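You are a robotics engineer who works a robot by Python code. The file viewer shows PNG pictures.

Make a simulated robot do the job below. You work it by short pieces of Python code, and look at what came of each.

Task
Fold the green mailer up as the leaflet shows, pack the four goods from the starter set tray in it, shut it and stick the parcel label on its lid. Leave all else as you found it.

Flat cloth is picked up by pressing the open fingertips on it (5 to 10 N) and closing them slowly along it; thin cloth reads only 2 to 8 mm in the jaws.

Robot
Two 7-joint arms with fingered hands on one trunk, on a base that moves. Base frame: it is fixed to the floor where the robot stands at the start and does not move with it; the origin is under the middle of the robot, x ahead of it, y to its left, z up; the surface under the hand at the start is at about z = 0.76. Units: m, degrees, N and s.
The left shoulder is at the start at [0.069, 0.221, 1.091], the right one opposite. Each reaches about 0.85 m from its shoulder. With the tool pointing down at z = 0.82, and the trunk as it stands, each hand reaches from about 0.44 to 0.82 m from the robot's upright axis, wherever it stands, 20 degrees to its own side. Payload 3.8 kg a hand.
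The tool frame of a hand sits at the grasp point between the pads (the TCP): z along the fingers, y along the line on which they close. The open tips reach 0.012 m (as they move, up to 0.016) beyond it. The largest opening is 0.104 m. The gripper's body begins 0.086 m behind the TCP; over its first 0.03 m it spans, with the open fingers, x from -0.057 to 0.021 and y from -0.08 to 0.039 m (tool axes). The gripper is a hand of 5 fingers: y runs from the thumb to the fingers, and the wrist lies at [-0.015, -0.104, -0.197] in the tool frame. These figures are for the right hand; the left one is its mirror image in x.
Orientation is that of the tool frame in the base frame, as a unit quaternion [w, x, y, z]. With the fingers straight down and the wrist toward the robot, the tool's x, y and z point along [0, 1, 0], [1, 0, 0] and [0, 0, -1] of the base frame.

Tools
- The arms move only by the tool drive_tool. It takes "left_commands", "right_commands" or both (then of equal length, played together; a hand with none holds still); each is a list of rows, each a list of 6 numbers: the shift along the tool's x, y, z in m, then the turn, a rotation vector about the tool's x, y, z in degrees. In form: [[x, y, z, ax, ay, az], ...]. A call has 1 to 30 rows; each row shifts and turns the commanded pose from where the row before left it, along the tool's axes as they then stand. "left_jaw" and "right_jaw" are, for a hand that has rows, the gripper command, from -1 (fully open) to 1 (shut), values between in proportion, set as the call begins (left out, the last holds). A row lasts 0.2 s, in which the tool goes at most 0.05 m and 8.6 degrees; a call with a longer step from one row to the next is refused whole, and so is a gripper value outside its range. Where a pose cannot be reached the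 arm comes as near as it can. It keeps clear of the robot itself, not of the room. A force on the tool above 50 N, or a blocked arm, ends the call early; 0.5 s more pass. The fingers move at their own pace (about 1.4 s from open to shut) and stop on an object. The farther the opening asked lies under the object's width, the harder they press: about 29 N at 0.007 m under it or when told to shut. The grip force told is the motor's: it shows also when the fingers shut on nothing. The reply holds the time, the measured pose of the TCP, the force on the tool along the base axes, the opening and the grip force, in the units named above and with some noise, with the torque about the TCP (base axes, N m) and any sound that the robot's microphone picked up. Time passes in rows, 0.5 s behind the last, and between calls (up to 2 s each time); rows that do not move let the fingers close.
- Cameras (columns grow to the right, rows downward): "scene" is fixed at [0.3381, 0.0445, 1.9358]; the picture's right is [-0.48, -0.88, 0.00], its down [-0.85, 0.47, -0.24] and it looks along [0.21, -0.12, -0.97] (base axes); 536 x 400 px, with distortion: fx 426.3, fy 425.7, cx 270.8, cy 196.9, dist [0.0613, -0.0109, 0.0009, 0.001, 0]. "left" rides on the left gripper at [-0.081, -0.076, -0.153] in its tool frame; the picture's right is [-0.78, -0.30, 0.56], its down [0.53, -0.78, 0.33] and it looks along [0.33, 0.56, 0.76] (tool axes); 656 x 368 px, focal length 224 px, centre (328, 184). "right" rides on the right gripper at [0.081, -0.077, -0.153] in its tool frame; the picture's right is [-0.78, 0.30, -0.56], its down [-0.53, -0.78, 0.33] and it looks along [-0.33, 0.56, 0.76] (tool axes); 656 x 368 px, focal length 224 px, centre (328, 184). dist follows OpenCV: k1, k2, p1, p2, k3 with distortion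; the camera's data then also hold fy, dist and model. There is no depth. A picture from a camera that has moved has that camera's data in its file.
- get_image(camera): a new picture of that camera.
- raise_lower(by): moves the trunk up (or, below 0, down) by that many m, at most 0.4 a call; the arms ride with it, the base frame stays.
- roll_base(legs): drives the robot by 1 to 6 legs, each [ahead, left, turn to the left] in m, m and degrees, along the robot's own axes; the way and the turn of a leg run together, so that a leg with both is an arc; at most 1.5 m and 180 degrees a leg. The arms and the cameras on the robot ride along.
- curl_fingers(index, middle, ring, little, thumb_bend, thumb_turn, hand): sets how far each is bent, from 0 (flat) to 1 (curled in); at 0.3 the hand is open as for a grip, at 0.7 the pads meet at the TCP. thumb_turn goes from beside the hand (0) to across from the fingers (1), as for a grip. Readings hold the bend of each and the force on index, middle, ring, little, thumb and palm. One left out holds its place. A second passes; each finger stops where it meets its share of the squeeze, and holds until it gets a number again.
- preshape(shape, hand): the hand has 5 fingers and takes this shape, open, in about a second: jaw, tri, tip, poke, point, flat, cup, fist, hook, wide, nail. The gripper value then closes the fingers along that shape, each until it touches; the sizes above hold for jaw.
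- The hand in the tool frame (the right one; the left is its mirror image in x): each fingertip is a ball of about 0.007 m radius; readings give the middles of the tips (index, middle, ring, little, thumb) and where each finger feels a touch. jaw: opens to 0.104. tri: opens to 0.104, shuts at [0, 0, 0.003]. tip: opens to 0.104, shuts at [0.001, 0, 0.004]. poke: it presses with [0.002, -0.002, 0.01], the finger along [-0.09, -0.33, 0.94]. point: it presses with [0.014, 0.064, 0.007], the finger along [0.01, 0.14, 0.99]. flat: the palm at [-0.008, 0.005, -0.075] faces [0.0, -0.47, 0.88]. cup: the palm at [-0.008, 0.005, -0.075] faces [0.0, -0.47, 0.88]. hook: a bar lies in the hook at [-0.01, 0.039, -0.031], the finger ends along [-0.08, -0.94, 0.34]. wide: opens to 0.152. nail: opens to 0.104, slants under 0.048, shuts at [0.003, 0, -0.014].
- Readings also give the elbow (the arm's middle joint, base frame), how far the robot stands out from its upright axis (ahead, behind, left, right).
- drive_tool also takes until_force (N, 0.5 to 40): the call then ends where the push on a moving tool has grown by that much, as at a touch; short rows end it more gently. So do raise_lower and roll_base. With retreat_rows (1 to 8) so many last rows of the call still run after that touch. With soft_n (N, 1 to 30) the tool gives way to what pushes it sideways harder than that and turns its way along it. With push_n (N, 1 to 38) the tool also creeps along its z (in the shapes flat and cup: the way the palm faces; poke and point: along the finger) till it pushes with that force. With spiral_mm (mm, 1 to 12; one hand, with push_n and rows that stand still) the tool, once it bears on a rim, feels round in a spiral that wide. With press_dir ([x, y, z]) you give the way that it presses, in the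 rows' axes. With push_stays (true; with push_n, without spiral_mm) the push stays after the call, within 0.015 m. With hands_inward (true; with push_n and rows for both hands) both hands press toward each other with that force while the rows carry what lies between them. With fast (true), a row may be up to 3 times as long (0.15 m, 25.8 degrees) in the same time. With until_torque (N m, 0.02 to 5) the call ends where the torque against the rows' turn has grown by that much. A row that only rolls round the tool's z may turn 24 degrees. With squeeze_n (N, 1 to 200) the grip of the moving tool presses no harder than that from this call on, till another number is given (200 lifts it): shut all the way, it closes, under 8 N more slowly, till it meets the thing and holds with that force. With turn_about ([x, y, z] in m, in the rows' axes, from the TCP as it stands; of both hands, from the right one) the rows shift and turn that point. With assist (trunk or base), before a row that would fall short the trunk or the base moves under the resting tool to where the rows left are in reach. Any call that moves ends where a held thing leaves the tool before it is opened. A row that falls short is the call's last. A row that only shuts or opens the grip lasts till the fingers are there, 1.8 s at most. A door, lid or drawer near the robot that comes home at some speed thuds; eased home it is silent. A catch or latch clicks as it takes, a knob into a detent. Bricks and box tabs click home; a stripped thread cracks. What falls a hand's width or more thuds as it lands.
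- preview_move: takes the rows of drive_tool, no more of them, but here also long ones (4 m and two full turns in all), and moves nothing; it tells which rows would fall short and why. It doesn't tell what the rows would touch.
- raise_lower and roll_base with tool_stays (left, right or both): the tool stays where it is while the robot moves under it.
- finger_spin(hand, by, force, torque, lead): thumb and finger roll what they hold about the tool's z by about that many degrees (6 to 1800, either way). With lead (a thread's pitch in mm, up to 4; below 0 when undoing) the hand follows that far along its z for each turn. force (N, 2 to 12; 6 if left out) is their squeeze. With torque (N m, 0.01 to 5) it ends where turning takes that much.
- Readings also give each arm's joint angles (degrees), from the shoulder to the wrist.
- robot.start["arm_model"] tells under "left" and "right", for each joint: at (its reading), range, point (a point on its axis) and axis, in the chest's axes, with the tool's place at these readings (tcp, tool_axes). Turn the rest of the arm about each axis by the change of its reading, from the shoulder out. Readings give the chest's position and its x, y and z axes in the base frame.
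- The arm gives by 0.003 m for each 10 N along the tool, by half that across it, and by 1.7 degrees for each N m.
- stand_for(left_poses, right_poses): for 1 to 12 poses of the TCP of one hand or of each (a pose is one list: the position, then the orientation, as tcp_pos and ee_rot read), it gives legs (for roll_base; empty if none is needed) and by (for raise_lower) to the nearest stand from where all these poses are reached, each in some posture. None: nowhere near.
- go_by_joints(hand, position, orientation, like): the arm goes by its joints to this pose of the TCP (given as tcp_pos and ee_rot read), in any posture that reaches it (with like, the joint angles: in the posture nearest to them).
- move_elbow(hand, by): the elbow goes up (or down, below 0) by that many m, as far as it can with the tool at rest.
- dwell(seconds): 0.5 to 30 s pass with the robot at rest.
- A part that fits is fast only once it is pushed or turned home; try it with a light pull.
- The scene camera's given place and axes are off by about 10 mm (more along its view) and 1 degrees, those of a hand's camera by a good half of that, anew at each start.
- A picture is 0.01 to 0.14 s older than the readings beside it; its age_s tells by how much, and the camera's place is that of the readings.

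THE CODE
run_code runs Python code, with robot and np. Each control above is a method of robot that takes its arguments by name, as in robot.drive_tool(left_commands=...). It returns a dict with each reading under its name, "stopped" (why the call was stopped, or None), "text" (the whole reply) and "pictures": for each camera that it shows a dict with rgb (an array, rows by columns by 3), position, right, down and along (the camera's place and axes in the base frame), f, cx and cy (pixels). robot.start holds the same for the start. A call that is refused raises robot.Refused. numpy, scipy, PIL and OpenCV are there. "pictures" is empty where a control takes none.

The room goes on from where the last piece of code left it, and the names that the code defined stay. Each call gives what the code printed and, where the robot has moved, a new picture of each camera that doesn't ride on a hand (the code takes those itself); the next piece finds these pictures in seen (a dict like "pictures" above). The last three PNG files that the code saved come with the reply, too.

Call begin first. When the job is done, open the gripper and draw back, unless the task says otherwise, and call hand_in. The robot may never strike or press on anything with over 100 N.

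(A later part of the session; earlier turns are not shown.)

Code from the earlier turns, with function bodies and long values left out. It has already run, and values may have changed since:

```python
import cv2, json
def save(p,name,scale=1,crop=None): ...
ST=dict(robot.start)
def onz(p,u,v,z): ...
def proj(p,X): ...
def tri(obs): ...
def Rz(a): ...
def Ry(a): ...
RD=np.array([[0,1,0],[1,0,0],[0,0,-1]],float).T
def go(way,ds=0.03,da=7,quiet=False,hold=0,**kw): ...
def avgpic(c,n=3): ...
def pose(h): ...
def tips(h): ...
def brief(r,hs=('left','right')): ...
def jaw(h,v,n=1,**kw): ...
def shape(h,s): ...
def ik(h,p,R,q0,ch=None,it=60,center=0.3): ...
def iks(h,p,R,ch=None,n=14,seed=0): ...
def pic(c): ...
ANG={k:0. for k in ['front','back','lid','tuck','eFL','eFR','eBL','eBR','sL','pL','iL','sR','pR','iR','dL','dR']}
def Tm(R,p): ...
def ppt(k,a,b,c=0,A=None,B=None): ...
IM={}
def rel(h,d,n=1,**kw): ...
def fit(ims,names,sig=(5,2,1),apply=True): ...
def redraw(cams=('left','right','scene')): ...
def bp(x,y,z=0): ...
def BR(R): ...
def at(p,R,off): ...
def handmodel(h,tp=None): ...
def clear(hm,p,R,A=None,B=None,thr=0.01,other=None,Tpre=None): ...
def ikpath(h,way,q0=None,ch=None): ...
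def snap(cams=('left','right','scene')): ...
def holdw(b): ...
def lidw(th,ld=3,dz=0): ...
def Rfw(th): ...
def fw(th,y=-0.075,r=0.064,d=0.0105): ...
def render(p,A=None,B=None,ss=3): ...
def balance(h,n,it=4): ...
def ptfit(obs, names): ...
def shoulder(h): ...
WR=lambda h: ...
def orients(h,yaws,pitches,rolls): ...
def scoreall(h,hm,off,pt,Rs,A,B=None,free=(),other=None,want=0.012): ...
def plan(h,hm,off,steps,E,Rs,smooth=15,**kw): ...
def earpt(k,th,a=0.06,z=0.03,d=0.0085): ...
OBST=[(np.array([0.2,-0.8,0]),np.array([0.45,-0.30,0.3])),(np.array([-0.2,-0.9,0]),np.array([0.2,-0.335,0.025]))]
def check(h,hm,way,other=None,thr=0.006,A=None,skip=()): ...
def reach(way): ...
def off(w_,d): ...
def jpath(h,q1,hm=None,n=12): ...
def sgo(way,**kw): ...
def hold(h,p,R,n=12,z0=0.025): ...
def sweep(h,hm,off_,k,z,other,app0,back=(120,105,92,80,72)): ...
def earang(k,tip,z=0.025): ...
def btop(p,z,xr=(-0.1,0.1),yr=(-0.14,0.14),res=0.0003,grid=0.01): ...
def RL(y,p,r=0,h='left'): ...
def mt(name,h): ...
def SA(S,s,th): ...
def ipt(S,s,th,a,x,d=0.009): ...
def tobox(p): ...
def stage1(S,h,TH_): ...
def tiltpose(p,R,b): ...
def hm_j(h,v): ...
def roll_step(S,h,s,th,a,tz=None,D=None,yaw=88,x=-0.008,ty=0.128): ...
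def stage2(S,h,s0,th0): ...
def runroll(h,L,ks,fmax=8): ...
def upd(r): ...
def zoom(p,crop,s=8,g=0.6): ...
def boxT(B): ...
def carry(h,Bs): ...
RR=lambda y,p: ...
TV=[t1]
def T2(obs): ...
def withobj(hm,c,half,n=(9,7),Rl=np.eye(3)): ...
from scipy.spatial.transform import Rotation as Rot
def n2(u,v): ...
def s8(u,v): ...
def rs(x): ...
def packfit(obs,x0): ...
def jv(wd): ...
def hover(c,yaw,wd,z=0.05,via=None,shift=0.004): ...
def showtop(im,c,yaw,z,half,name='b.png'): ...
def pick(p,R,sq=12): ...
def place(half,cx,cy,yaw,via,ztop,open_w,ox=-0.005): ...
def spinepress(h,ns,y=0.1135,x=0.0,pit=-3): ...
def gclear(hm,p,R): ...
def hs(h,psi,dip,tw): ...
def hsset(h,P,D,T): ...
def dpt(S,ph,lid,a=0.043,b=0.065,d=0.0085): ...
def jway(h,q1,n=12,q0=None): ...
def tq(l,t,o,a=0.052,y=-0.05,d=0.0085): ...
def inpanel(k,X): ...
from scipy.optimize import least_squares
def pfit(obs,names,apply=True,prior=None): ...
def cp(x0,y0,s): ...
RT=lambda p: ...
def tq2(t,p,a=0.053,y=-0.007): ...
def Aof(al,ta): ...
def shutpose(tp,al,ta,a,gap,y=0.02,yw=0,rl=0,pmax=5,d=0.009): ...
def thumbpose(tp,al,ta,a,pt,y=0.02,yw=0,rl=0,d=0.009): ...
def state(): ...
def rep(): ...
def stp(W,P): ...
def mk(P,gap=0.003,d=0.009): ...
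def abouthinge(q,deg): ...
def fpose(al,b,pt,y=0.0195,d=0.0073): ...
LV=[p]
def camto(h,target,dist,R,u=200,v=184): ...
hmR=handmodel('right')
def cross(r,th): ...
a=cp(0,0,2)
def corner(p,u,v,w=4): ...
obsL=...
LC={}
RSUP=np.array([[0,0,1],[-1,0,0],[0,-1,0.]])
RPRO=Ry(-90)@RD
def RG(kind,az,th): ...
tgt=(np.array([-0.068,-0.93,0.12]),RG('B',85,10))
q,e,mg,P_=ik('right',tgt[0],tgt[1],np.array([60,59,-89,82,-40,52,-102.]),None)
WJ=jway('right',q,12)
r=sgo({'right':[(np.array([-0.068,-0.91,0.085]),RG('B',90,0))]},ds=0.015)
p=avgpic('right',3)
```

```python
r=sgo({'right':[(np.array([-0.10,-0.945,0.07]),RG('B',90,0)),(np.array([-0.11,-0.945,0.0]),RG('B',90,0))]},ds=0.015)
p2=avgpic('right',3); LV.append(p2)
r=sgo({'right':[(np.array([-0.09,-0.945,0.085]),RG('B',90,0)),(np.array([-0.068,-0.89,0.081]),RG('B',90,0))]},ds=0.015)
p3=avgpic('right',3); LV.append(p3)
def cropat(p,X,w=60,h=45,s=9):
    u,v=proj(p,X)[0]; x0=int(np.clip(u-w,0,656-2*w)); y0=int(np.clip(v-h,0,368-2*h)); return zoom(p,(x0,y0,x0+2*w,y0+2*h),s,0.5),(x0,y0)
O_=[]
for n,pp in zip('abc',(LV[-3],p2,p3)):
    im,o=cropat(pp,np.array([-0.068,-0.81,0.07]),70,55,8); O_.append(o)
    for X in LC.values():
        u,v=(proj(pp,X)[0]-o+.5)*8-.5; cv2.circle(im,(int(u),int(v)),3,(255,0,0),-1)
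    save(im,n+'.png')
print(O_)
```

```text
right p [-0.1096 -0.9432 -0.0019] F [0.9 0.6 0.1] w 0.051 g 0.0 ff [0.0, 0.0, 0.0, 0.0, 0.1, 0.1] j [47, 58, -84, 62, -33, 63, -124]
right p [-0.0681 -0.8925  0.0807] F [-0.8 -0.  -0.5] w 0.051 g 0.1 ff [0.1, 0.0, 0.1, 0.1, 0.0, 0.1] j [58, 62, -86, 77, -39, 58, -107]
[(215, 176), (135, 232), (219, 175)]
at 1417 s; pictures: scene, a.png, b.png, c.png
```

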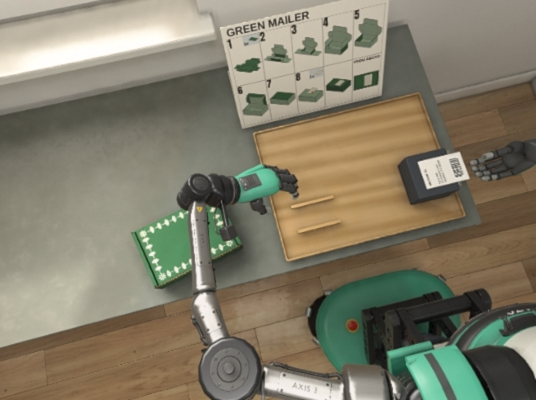

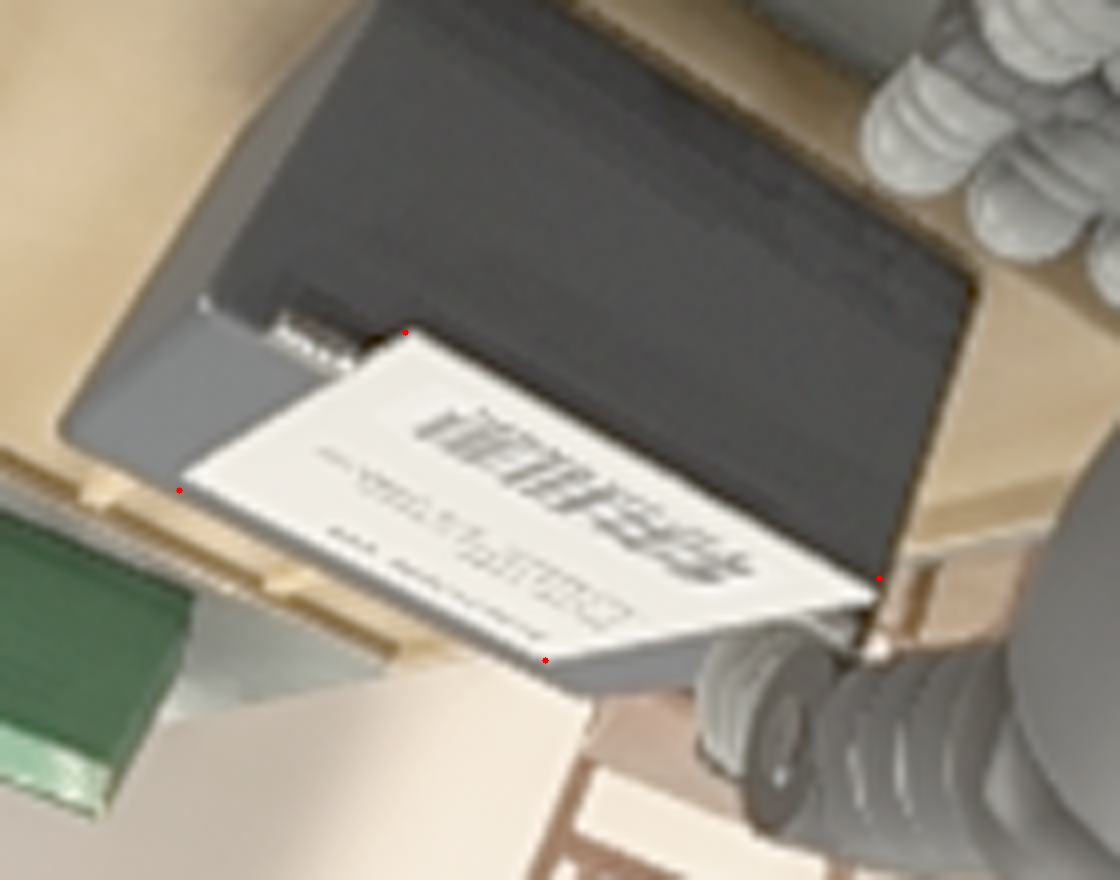

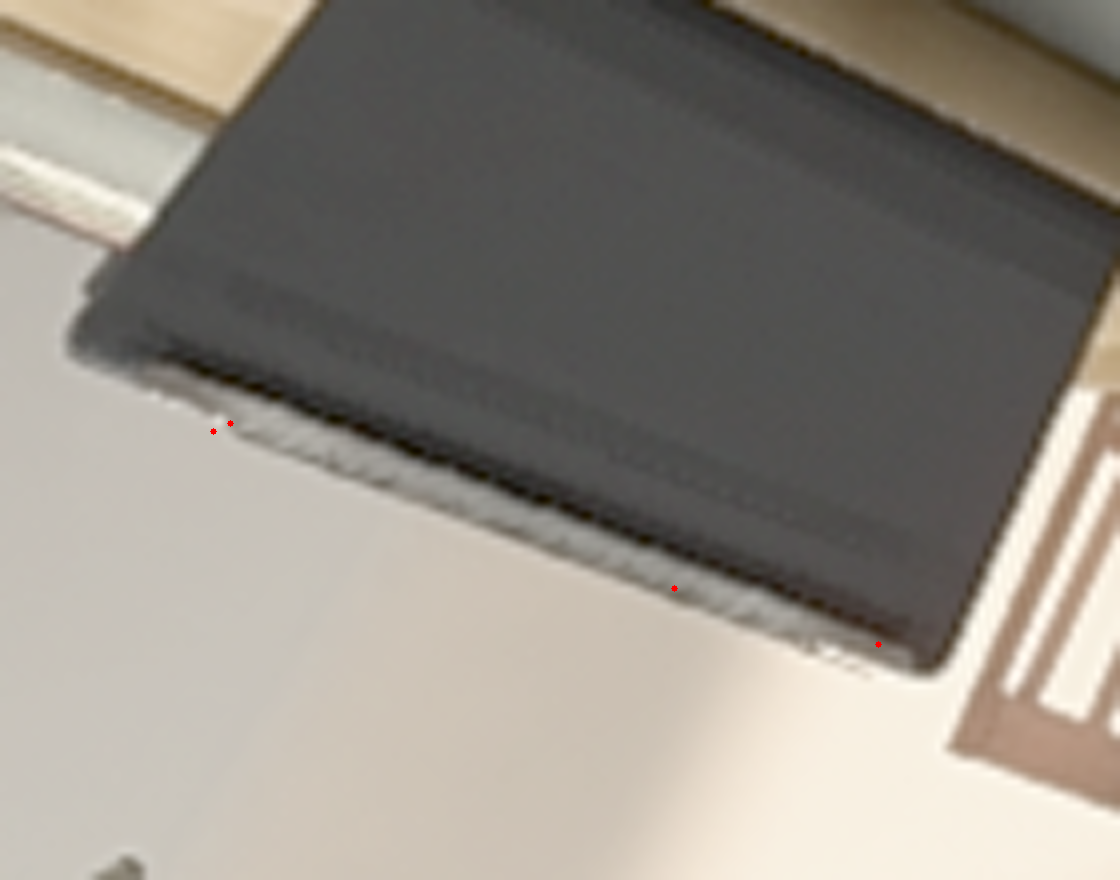

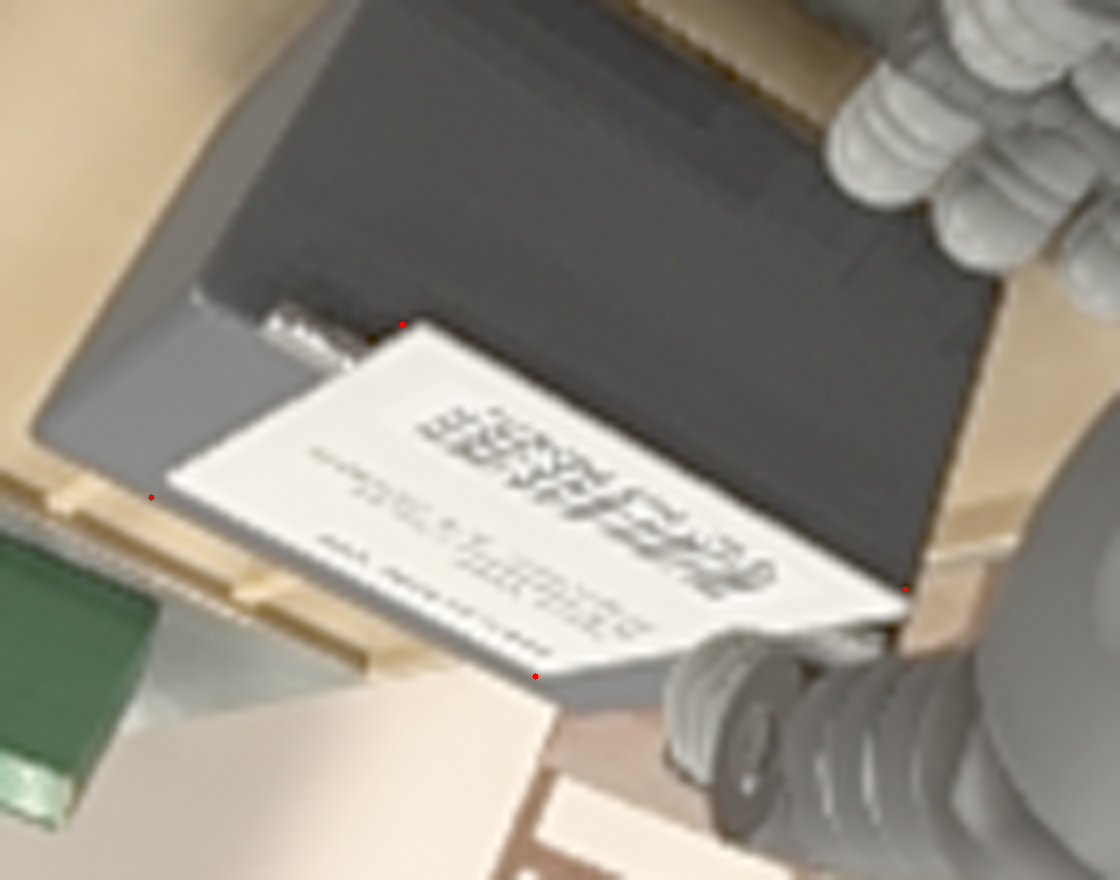

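```python
r=jaw('right',jv(0.022))
r=sgo({'right':[(np.array([-0.0675,-0.865,0.0805]),RG('B',90,0))]},ds=0.008,hold=1)
r=sgo({'right':[(np.array([-0.0675,-0.838,0.0805]),RG('B',90,0))]},ds=0.004,hold=2)
print(tips('right').round(4))
p=avgpic('right',3); im,o=cropat(p,np.array([-0.068,-0.81,0.07]),75,60,8); save(im,'a.png')
```

```text
right p [-0.0682 -0.8623  0.0815] F [-0.3 -0.5 -0.2] w 0.0223 g 0.0 ff [0.1, 0.0, 0.1, 0.1, 0.0, 0.0] j [58, 61, -86, 81, -40, 55, -104]
right p [-0.0673 -0.837   0.081 ] F [0.6 0.1 0.8] w 0.0223 g 0.0 ff [0.0, 0.0, 0.1, 0.0, 0.0, 0.0] j [58, 59, -86, 82, -42, 53, -102]
[[-0.0613 -0.8328  0.0627]
 [-0.0775 -0.8332  0.063 ]
 [-0.0944 -0.8373  0.0619]
 [-0.1092 -0.8487  0.0601]
 [-0.0669 -0.8346  0.1004]]
at 1422 s; pictures: scene, a.png
```

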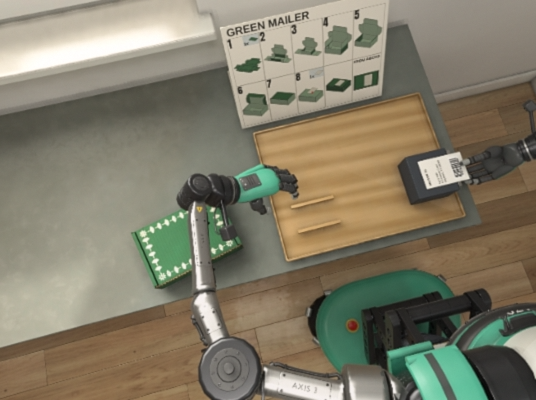

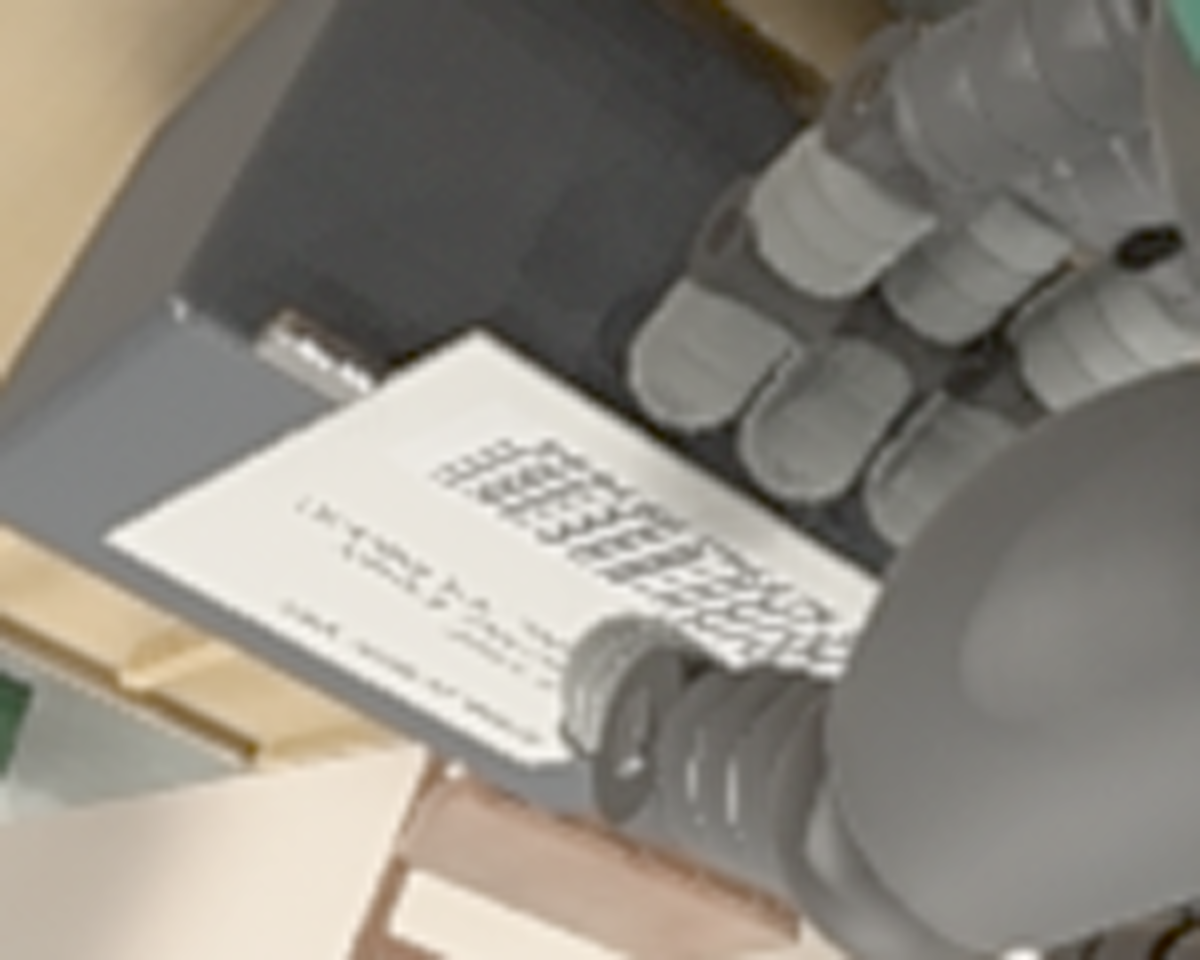

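```python
r=jaw('right',1.0,squeeze_n=7); brief(r,['right']); print(ST['right_fingertips'],ST['right_touch'])
r=jaw('right',1.0,squeeze_n=14,n=2); brief(r,['right']); print(ST['right_fingertips'])
p=avgpic('right',3); im,o=cropat(p,np.array([-0.068,-0.81,0.07]),75,60,8); save(im,'a.png')
```

```text
right p [-0.0672 -0.8374  0.0809] F [-0.9 -0.9 -0.8] w 0.0001 g 6.9 ff [3.2, 0.5, 0.2, 0.1, 4.1, 0.0] j [58, 59, -86, 82, -42, 53, -102]
[[0.0058, 0.0032, 0.0043], [-0.0109, 0.0039, 0.0043], [-0.0271, 0.0045, -0.0004], [-0.043, 0.0031, -0.0115], [-0.0001, -0.0074, 0.0035]] [[0.0064, -0.0016, 0.0038], [-0.0109, -0.0029, 0.0029], [-0.0265, -0.0035, 0.0002], None, [-0.0003, -0.0032, 0.0037]]
right p [-0.0669 -0.8372  0.0812] F [ 0.  -0.8  1.2] w 0.0001 g 13.5 ff [7.3, 2.8, 0.9, 0.4, 12.0, 0.0] j [58, 59, -86, 82, -42, 53, -102]
[[0.0047, 0.0031, 0.0039], [-0.0109, 0.0028, 0.0038], [-0.0279, 0.0031, 0.0003], [-0.0426, 0.0019, -0.0122], [0.0002, -0.0064, 0.0013]]
at 1424 s; pictures: scene, a.png
```

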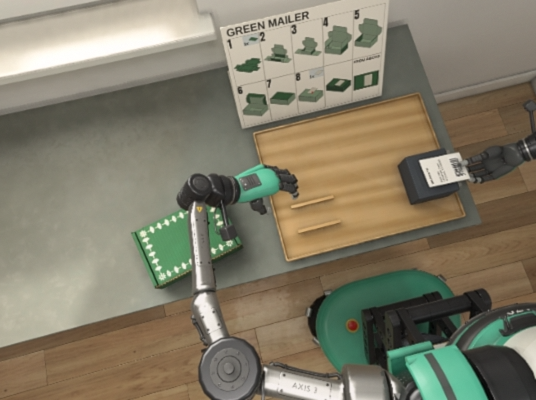

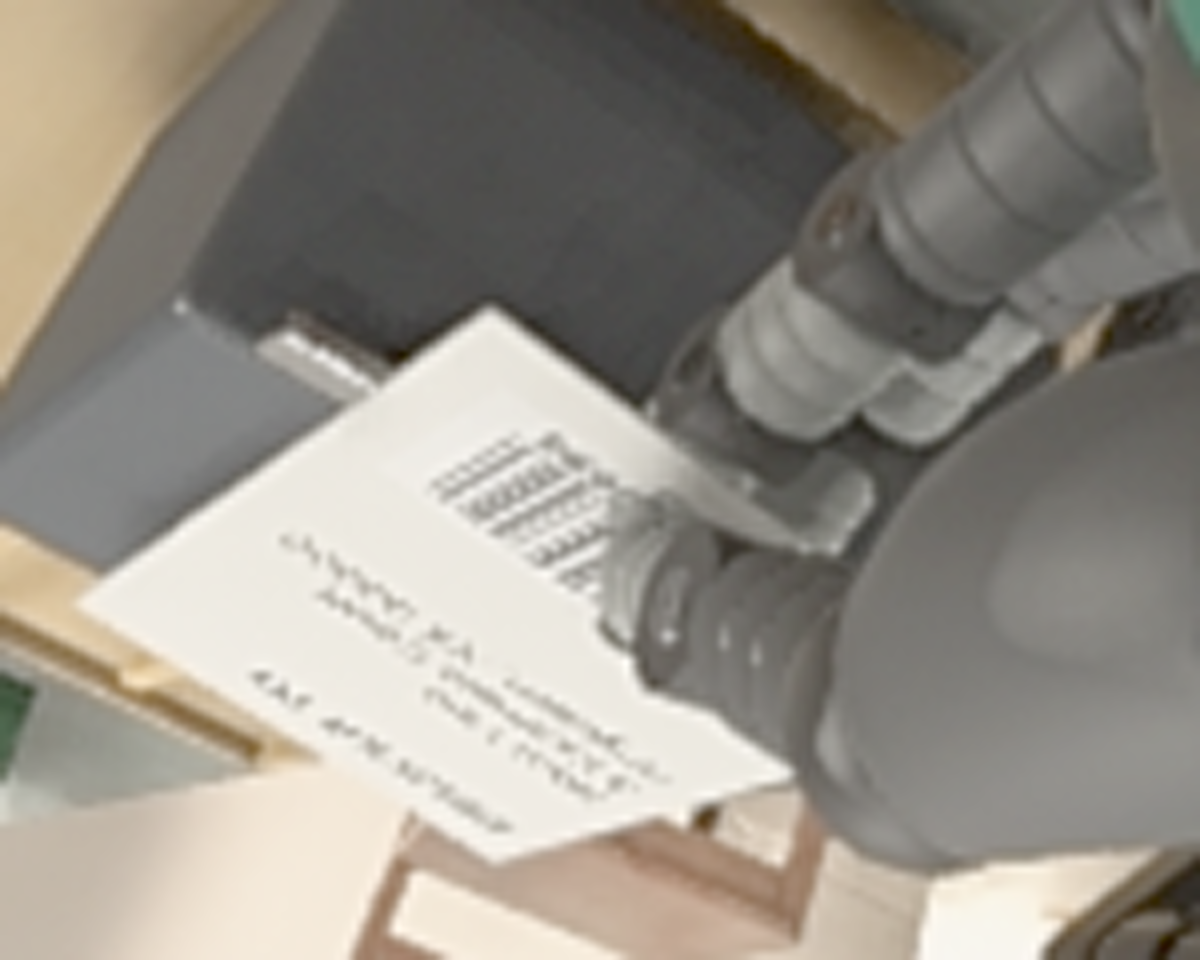

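```python
r=rel('right',[0,-0.005,0.02],5); brief(r,['right'])
r=rel('right',[0,-0.0,0.04],4); brief(r,['right']); print(ST['right_fingertips'])
p=avgpic('right',3); LV.append(p); save(zoom(p,(215,170,365,300),8,0.7),'a.png')
s=avgpic('scene',3); save(zoom(s,(400,130,500,210),10,1),'b.png')
```

```text
right p [-0.0677 -0.8438  0.1011] F [-0.2  0.7  0.5] w 0.0001 g 14.1 ff [9.1, 2.7, 0.6, 0.0, 12.4, 0.0] j [61, 62, -88, 85, -41, 53, -100]
right p [-0.0667 -0.8443  0.1407] F [-1.3  0.5 -0.4] w 0.0001 g 13.9 ff [9.1, 2.6, 0.5, 0.1, 12.5, 0.0] j [64, 65, -87, 90, -43, 55, -95]
[[0.0047, 0.0031, 0.0039], [-0.0093, 0.0028, 0.0026], [-0.0275, 0.0024, -0.0001], [-0.0426, 0.0019, -0.0122], [0.0002, -0.0064, 0.0013]]
at 1427 s; pictures: scene, a.png, b.png
```

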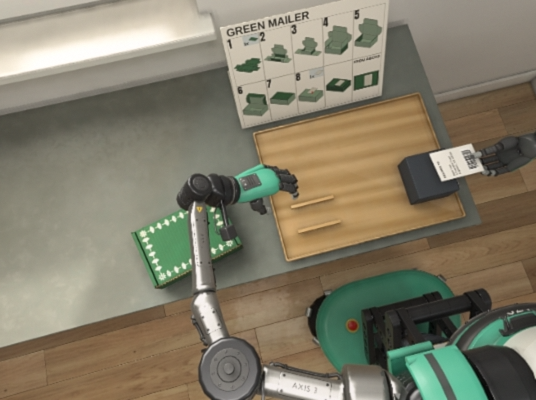

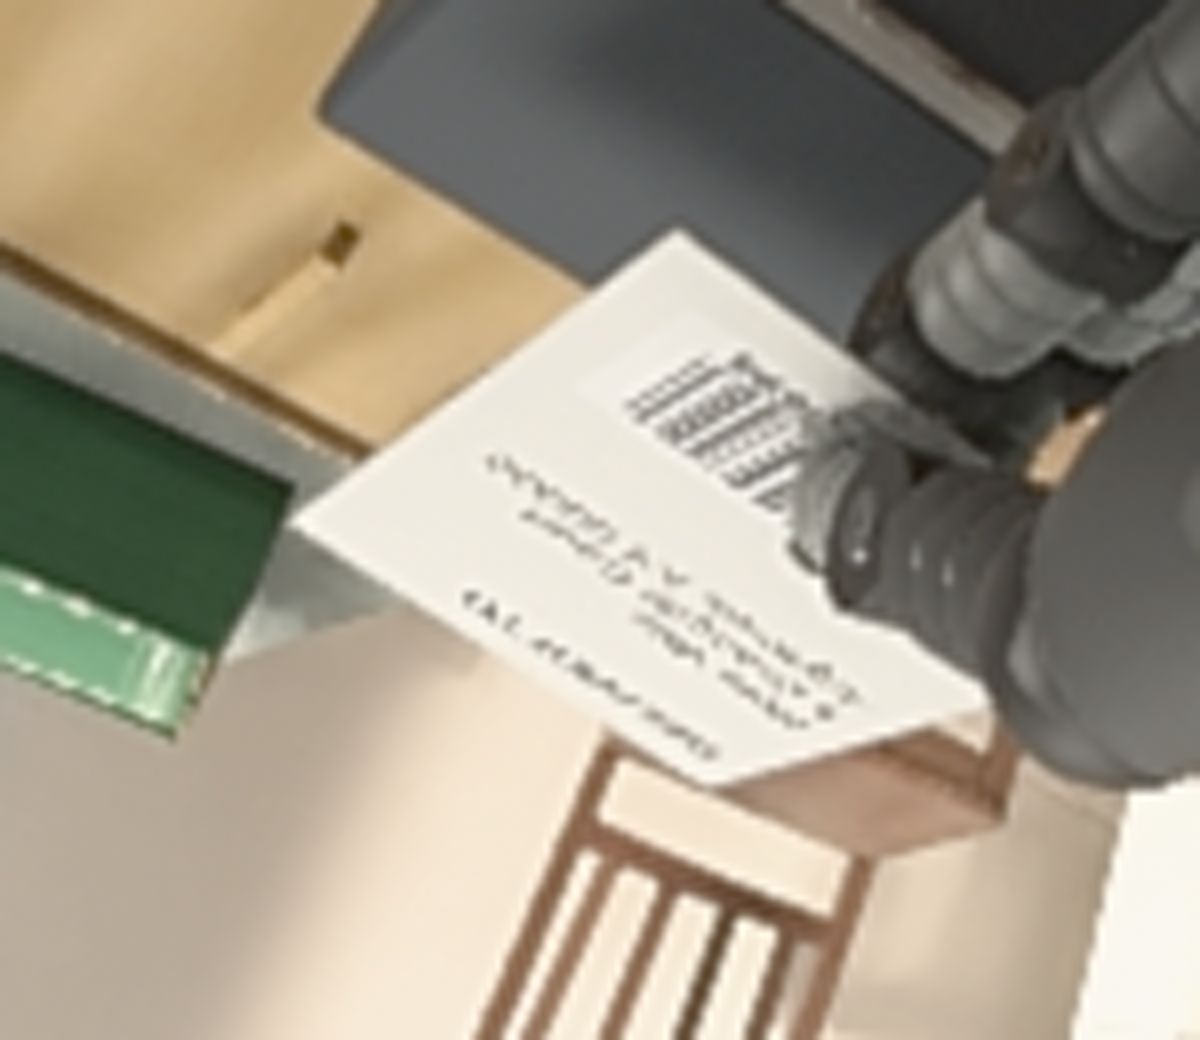

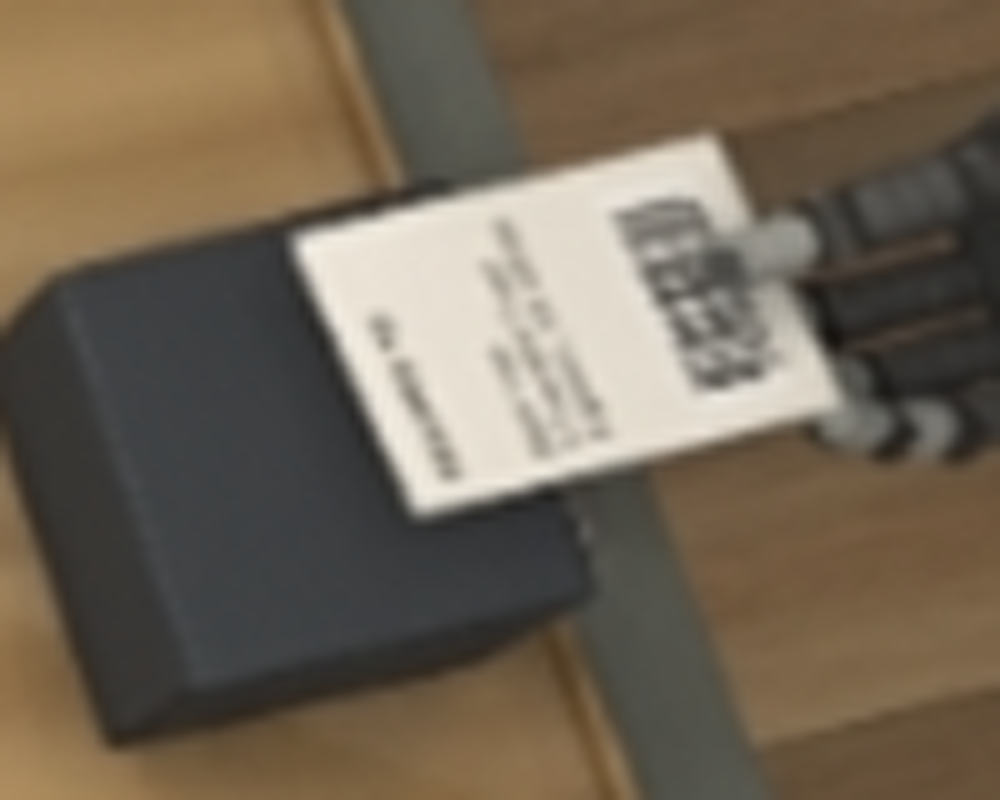

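```python
LL,LW=0.114,0.076
LCN={'TL':(LL/2,LW/2,0),'TR':(LL/2,-LW/2,0),'BR':(-LL/2,-LW/2,0),'BL':(-LL/2,LW/2,0)}
def labfit(obs,edges,T0,pin=None):
    def TT(z): return Tm(Rot.from_rotvec(z[3:]*0.01).as_matrix()@T0[:3,:3],T0[:3,3]+z[:3]*0.001)
    def rs(z):
        T=TT(z); out=[]; W={k:(T@np.r_[v,1])[:3] for k,v in LCN.items()}
        for p,uv,k,w in obs: out+=list((proj(p,W[k])[0]-uv)*w)
        for p,uv,k1,k2 in edges:
            A_,B_=proj(p,W[k1])[0],proj(p,W[k2])[0]; d=(B_-A_)/np.linalg.norm(B_-A_); e=np.array(uv)-A_; out.append(d[0]*e[1]-d[1]*e[0])
        if pin is not None: out.append((pin-T[:3,3])@T[:3,2]*700)
        return np.array(out)
    s=least_squares(rs,np.zeros(6)); print('res',s.fun.round(1)); return TT(s.x)
a=cp(215,170,8); pr=pose('right'); Th=Tm(pr[1],pr[0])
T0=Tm(Rz(90)@Ry(-10),pr[0]+[0,0.047,0.01])
pin=pr[0]+pr[1]@np.array([0,-0.002,0.003])
TL_=labfit([(p,a(680,229),'BR',1),(p,a(292,521),'TR',1),(p,a(707,787),'TL',1)],[(p,a(990,706),'TL','BL'),(p,a(1000,465),'BR','BL')],T0,pin)
GL=np.linalg.inv(Th)@TL_; print(GL.round(4)); print('pinch in label',(np.linalg.inv(TL_)@np.r_[pin,1]).round(4)); print(Rot.from_matrix(TL_[:3,:3]).as_euler('ZYX',degrees=True))
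b=cp(400,130,10)
for k,uv in dict(TR=(291,234),TL=(415,522),BR=(713,133),BL=(843,408)).items():
    X=(TL_@np.r_[LCN[k],1])[:3]; print(k,X.round(4),(onz(s,*b(*uv),X[2])-X).round(4))
```

```text
res [ 0.  -0.  -0.2 -0.1  0.2  0.   0.  -0.1  0.1]
[[-0.0121 -0.9957  0.0916 -0.0053]
 [-0.0968 -0.09   -0.9912 -0.0065]
 [ 0.9952 -0.0209 -0.0953  0.046 ]
 [ 0.      0.      0.      1.    ]]
pinch in label [-0.0433 -0.0048  0.0001  1.    ]
[91.0697 -5.7453  4.961 ]
TR [-0.0355 -0.7407  0.1498] [ 0.0074 -0.0001 -0.    ]
TL [-0.1112 -0.7427  0.1563] [ 0.0044 -0.0003 -0.    ]
BR [-0.0334 -0.8541  0.1384] [ 0.0086 -0.0009  0.    ]
BL [-0.1091 -0.8562  0.1449] [ 0.0075 -0.001   0.    ]
at 1427 s; pictures: none, as the robot has not moved
```

```python
hmR=handmodel('right'); tpR=np.array(ST['right_fingertips'])
tpo=tpR.copy(); tpo[:4,1]+=0.006; tpo[4,1]-=0.004; hmRo=handmodel('right',tpo)
def labT(th,dz=0.0,dx=0.0,dy=0.0,dyaw=0.0,zl=0.0765):
    R=BR(Rz(dyaw)@Ry(th)); far=bp(LL/2+dx,-0.0206+dy,zl+dz)
    return Tm(R,far-R@np.array([LL/2,0,0]))
def handfor(T): 
    M=T@np.linalg.inv(GL); return (M[:3,3],M[:3,:3])
ANG.update(back=91,lid=89.5,tuck=90,dL=87,dR=93)
for th in (10,13,16,19,22):
    q=handfor(labT(th)); print(th,tobox(q[0]).round(3),clear(hmRo,*q,thr=0.012)[:3])
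q=handfor(labT(18))
for dx,dy in ((0,0.51),(-0.06,0.51),(-0.1,0.51),(-0.1,0.58),(-0.06,0.45)):
    qq,e,mg,P_=ik('right',q[0]-[dx,dy,0],q[1],np.array([68,21,-94,102,31,-74,-102.]),None); print(dx,dy,qq.round(),round(e,4),round(mg),(P_[3]+[dx,dy,0]).round(2))
```

```text
10 [-0.045 -0.025  0.093] [(-8, 'lid', 'middle'), (-8, 'lid', 'ring'), (-8, 'tuck', 'ring')]
13 [-0.044 -0.025  0.098] [(-3, 'front', 'middle'), (-2, 'front', 'index'), (-1, 'lid', 'index')]
16 [-0.043 -0.025  0.103] [(4, 'front', 'middle'), (5, 'front', 'index'), (5, 'lid', 'ring')]
19 [-0.041 -0.025  0.109] [(11, 'front', 'middle'), (12, 'front', 'index'), (12, 'lid', 'ring')]
22 [-0.039 -0.025  0.114] []
0 0.51 [  70.   19. -101.  115.   31.  -86.  -93.] 0.0 29 [-0.23 -0.46  0.33]
-0.06 0.51 [  71.   19.  -98.  106.   34.  -80. -101.] 0.0 35 [-0.29 -0.46  0.34]
-0.1 0.51 [  72.   18.  -96.   98.   37.  -76. -106.] 0.0 39 [-0.32 -0.45  0.34]
-0.1 0.58 [  71.   31.  -95.  107.   36.  -74. -110.] 0.0 37 [-0.35 -0.45  0.35]
-0.06 0.45 [  72.    8.  -98.   95.   36.  -81. -100.] 0.0 31 [-0.28 -0.46  0.34]
at 1427 s; pictures: none, as the robot has not moved
```

```python
D_=np.array([-0.06,0.53,0])
qh=handfor(labT(17,dz=0.075)); qc=(qh[0]-D_,qh[1])
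WC=[(np.array([-0.068,-0.82,0.18]),RG('B',80,8)),(np.array([-0.06,-0.74,0.185]),RG('B',48,15)),qc]
print(qc[0],check('right',hmR,WC,thr=0.02,skip=()),ikpath('right',WC))
r=sgo({'right':WC},ds=0.015,da=4); print(ST['right_fingertips'])
pl=pose('left'); print(pl[0])
p=pic('right'); save(zoom(p,(215,170,365,300),5,0.7),'a.png')
```

```text
[-0.0564 -0.6647  0.1802] True [([64, 71, -80, 108, -65, 47, -62], np.float64(0.0), 36, [-0.38, -1.17, 0.4]), ([64, 60, -80, 127, -126, 50, 24], np.float64(0.0), 17, [-0.34, -1.14, 0.37]), ([91, 23, -105, 115, -131, 78, 86], np.float64(0.0), 29, [-0.21, -0.99, 0.43])]
right p [-0.0553 -0.663   0.1794] F [0.2 0.1 0. ] w 0.0001 g 14.4 ff [9.1, 2.0, 0.7, 0.0, 11.8, 0.0] j [77, 24, -93, 115, -139, 86, 78]
[[0.0047, 0.0031, 0.0039], [-0.0122, 0.0026, 0.0042], [-0.0275, 0.0024, -0.0001], [-0.0426, 0.0019, -0.0122], [0.0002, -0.0064, 0.0013]]
[-0.0791 -0.3473  0.2191]
at 1431 s; pictures: scene, a.png
```

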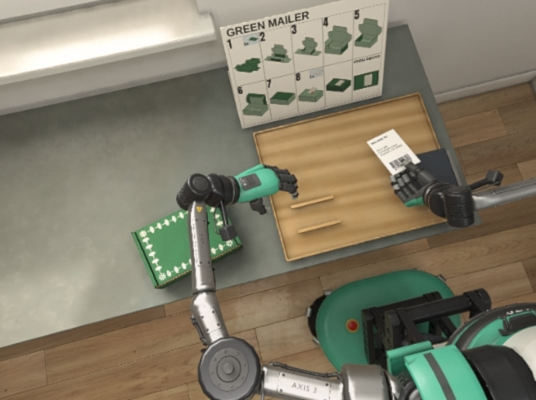

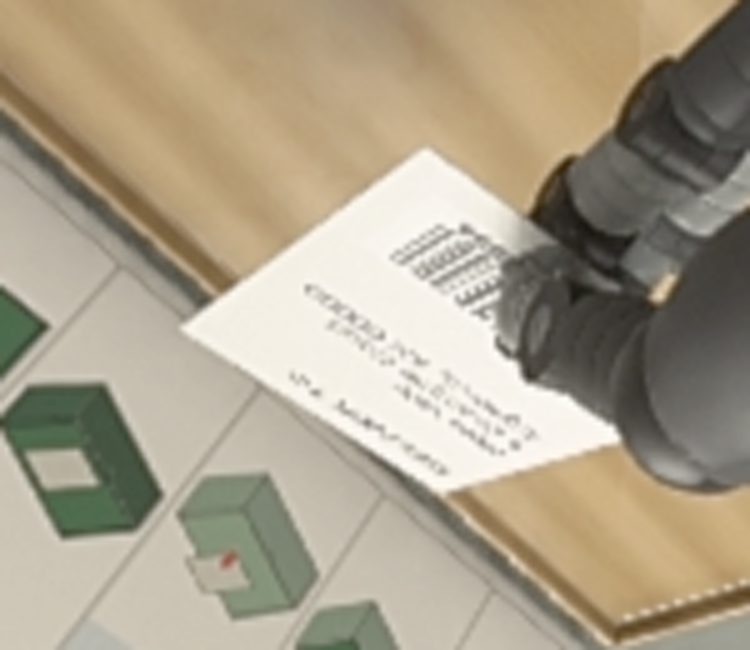

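```python
pr=pose('right'); Wt=[(pr[0]+[0,0,-0.08],pr[1]),(pr[0]+[-0.04,-0.01,-0.085],pr[1])]
print(reach({'right':Wt}),ikpath('right',Wt))
r=upd(robot.roll_base(legs=[[-0.06,0.53,0]])); print(r['stopped']); brief(r)
ANG.update(back=91,lid=89.5)
snap(); redraw()
```

```text
True [([84, 19, -111, 107, -141, 72, 89], np.float64(0.0), 23, [-0.21, -0.97, 0.39]), ([84, 20, -115, 115, -144, 75, 96], np.float64(0.0), 20, [-0.21, -0.98, 0.39])]
None
left p [-0.1388  0.181   0.2209] F [ 0.1 -0.3  0.2] w 0.0526 g 0.0 ff [0.0, 0.0, 0.1, 0.0, 0.0, 0.1] j [92, 73, -102, 77, -30, 79, 102]
right p [-0.1138 -0.135   0.18  ] F [-1.1 -0.6 -0.1] w 0.0001 g 13.9 ff [9.1, 2.1, 0.6, 0.0, 11.9, 0.0] j [77, 24, -93, 115, -139, 86, 78]
at 1435 s; pictures: scene, left.png, right.png, scene.png
```

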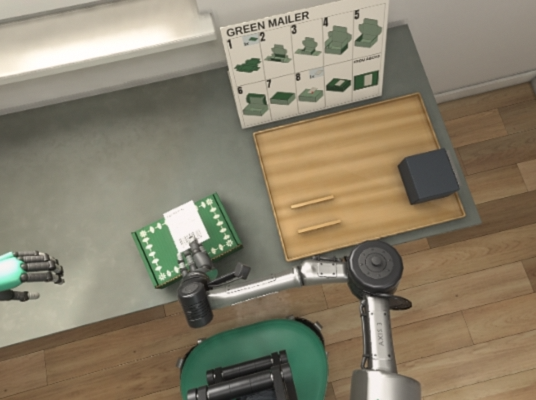

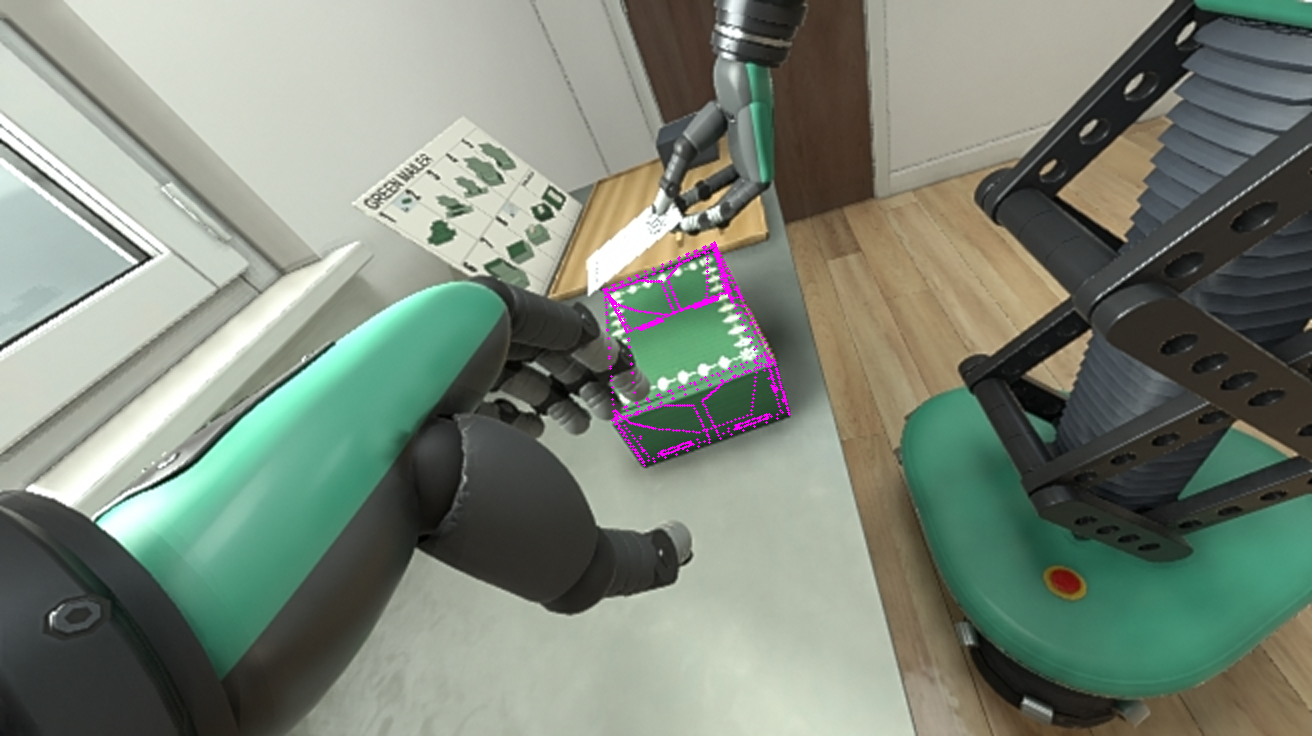

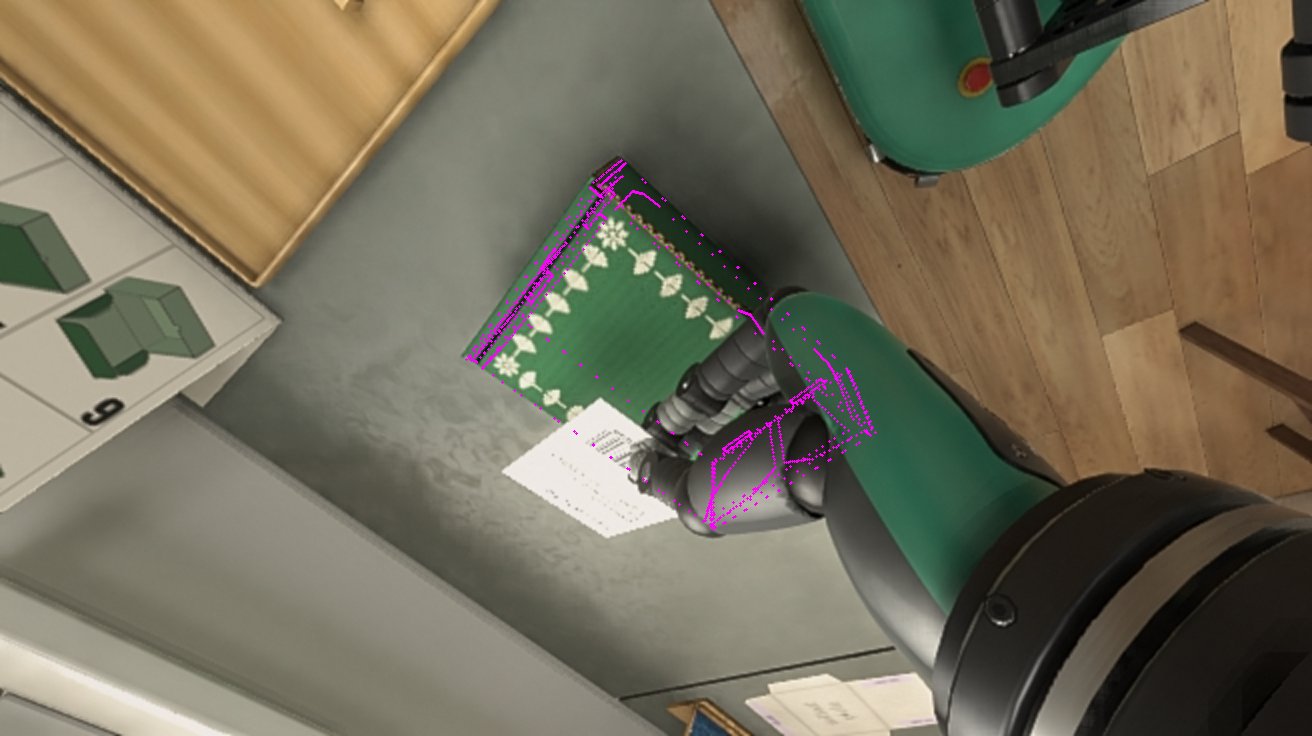

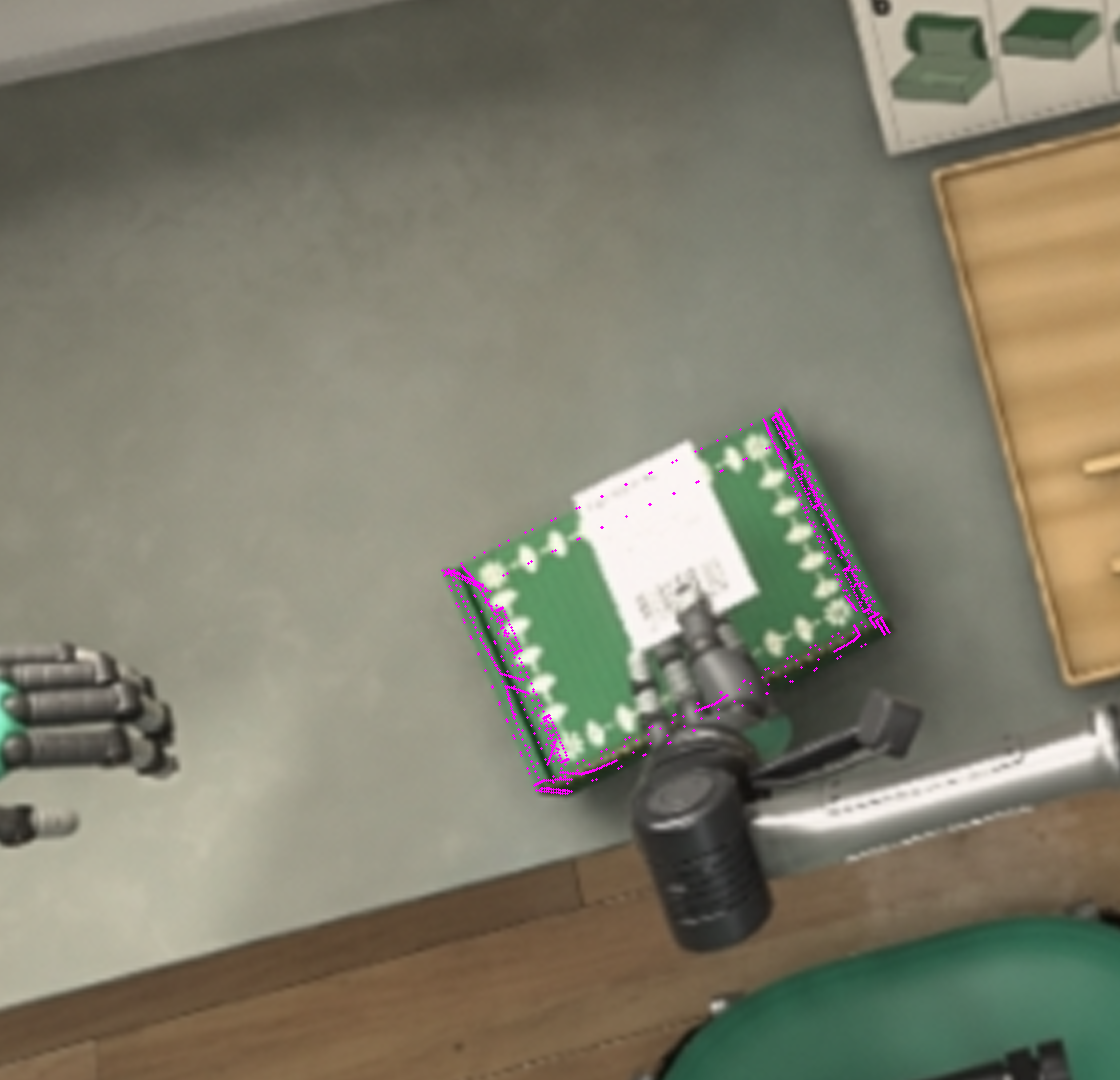

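```python
shape('left','point'); hmL=handmodel('left'); PT=np.array(ST['left_fingertips'][0])
a=cp(0,0,2); c=cp(20,90,4)
pfit([(IM['right'],a(461,356),'sR',.0755,.077),(IM['right'],a(591,178),'sR',.0755,-.077),(IM['right'],a(619,156),'base',-.077,-.118)],['x','y','yaw'],apply=False)
fit([IM['right']],['x','y','yaw'],sig=(2,1))
q=handfor(labT(17,dz=0.014))
r=sgo({'right':[q]},ds=0.008,da=3,hold=1)
RPIN=RL(80,-12,0)
WP=[at(bp(0.03,0.12,0.17),RL(82,-14,8),PT),at(bp(0.045,-0.0206,0.14),RPIN,PT)]
oR=(hmR,*pose('right'))
print(check('left',hmL,WP+[at(bp(0.045,-0.0206,0.087),RPIN,PT)],thr=0.004,other=oR),ikpath('left',WP),clear(hmL,*at(bp(0.045,-0.0206,0.087),RPIN,PT),thr=0.015,other=oR))
r=sgo({'left':WP},ds=0.02)
snap()
def showlab(T=None):
    pr=pose('right'); T=Tm(pr[1],pr[0])@GL if T is None else T; Tt=labT(0); O={}
    for cn,(w,h,sc) in dict(left=(100,75,6),right=(100,75,6),scene=(60,45,10)).items():
        p=IM[cn]; u,v=proj(p,bp(0,-0.01,0.08))[0]; Hh,Ww=p['rgb'].shape[:2]; x0=int(np.clip(u-w,0,Ww-2*w)); y0=int(np.clip(v-h,0,Hh-2*h))
        im=zoom(p,(x0,y0,x0+2*w,y0+2*h),sc,1).copy(); O[cn]=cp(x0,y0,sc)
        pts=[((T@np.r_[v_,1])[:3],(255,0,0)) for v_ in LCN.values()]+[((Tt@np.r_[v_,1])[:3],(0,0,255)) for v_ in LCN.values()]+[(ppt('s'+S,.0755,b_),(255,0,255)) for S in 'LR' for b_ in(-.077,.077)]
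        for X,col in pts:
            u,v=(proj(p,X)[0]-[x0,y0]+.5)*sc-.5; cv2.circle(im,(int(u),int(v)),3,col,-1)
        save(im,cn+'.png')
    return O
O=showlab()
```

```text
{'x': -0.0796, 'y': -0.1031, 'yaw': 12.5}
[0.5 0.3 0.4]
{'x': -0.0824, 'y': -0.1045, 'yaw': 14.0}
right p [-0.1171 -0.1379  0.1188] F [ 0.1  0.  -0.8] w 0.0001 g 14.8 ff [9.1, 2.3, 0.7, 0.1, 12.2, 0.0] j [72, 25, -98, 112, -146, 80, 78]
 seg 2 {('lid', 'indextip'): 3}
False [([74, 67, -88, 88, -44, 52, 109], np.float64(0.0), 56, [-0.41, 0.33, 0.41]), ([78, 50, -95, 90, -65, 32, 132], np.float64(0.0), 40, [-0.34, 0.28, 0.39])] [(3, 'lid', 'indextip'), (8, 'lid', 'thumb'), (8, 'lid', 'thumbtip')]
left p [-0.0464 -0.0494  0.1244] F [ 0.  -0.4  1.1] w 0.096 g 0.0 ff [0.0, 0.1, 0.0, 0.1, 0.0, 0.0] j [92, 48, -112, 90, -48, 25, 123]
at 1443 s; pictures: scene, left.png, right.png, scene.png
```

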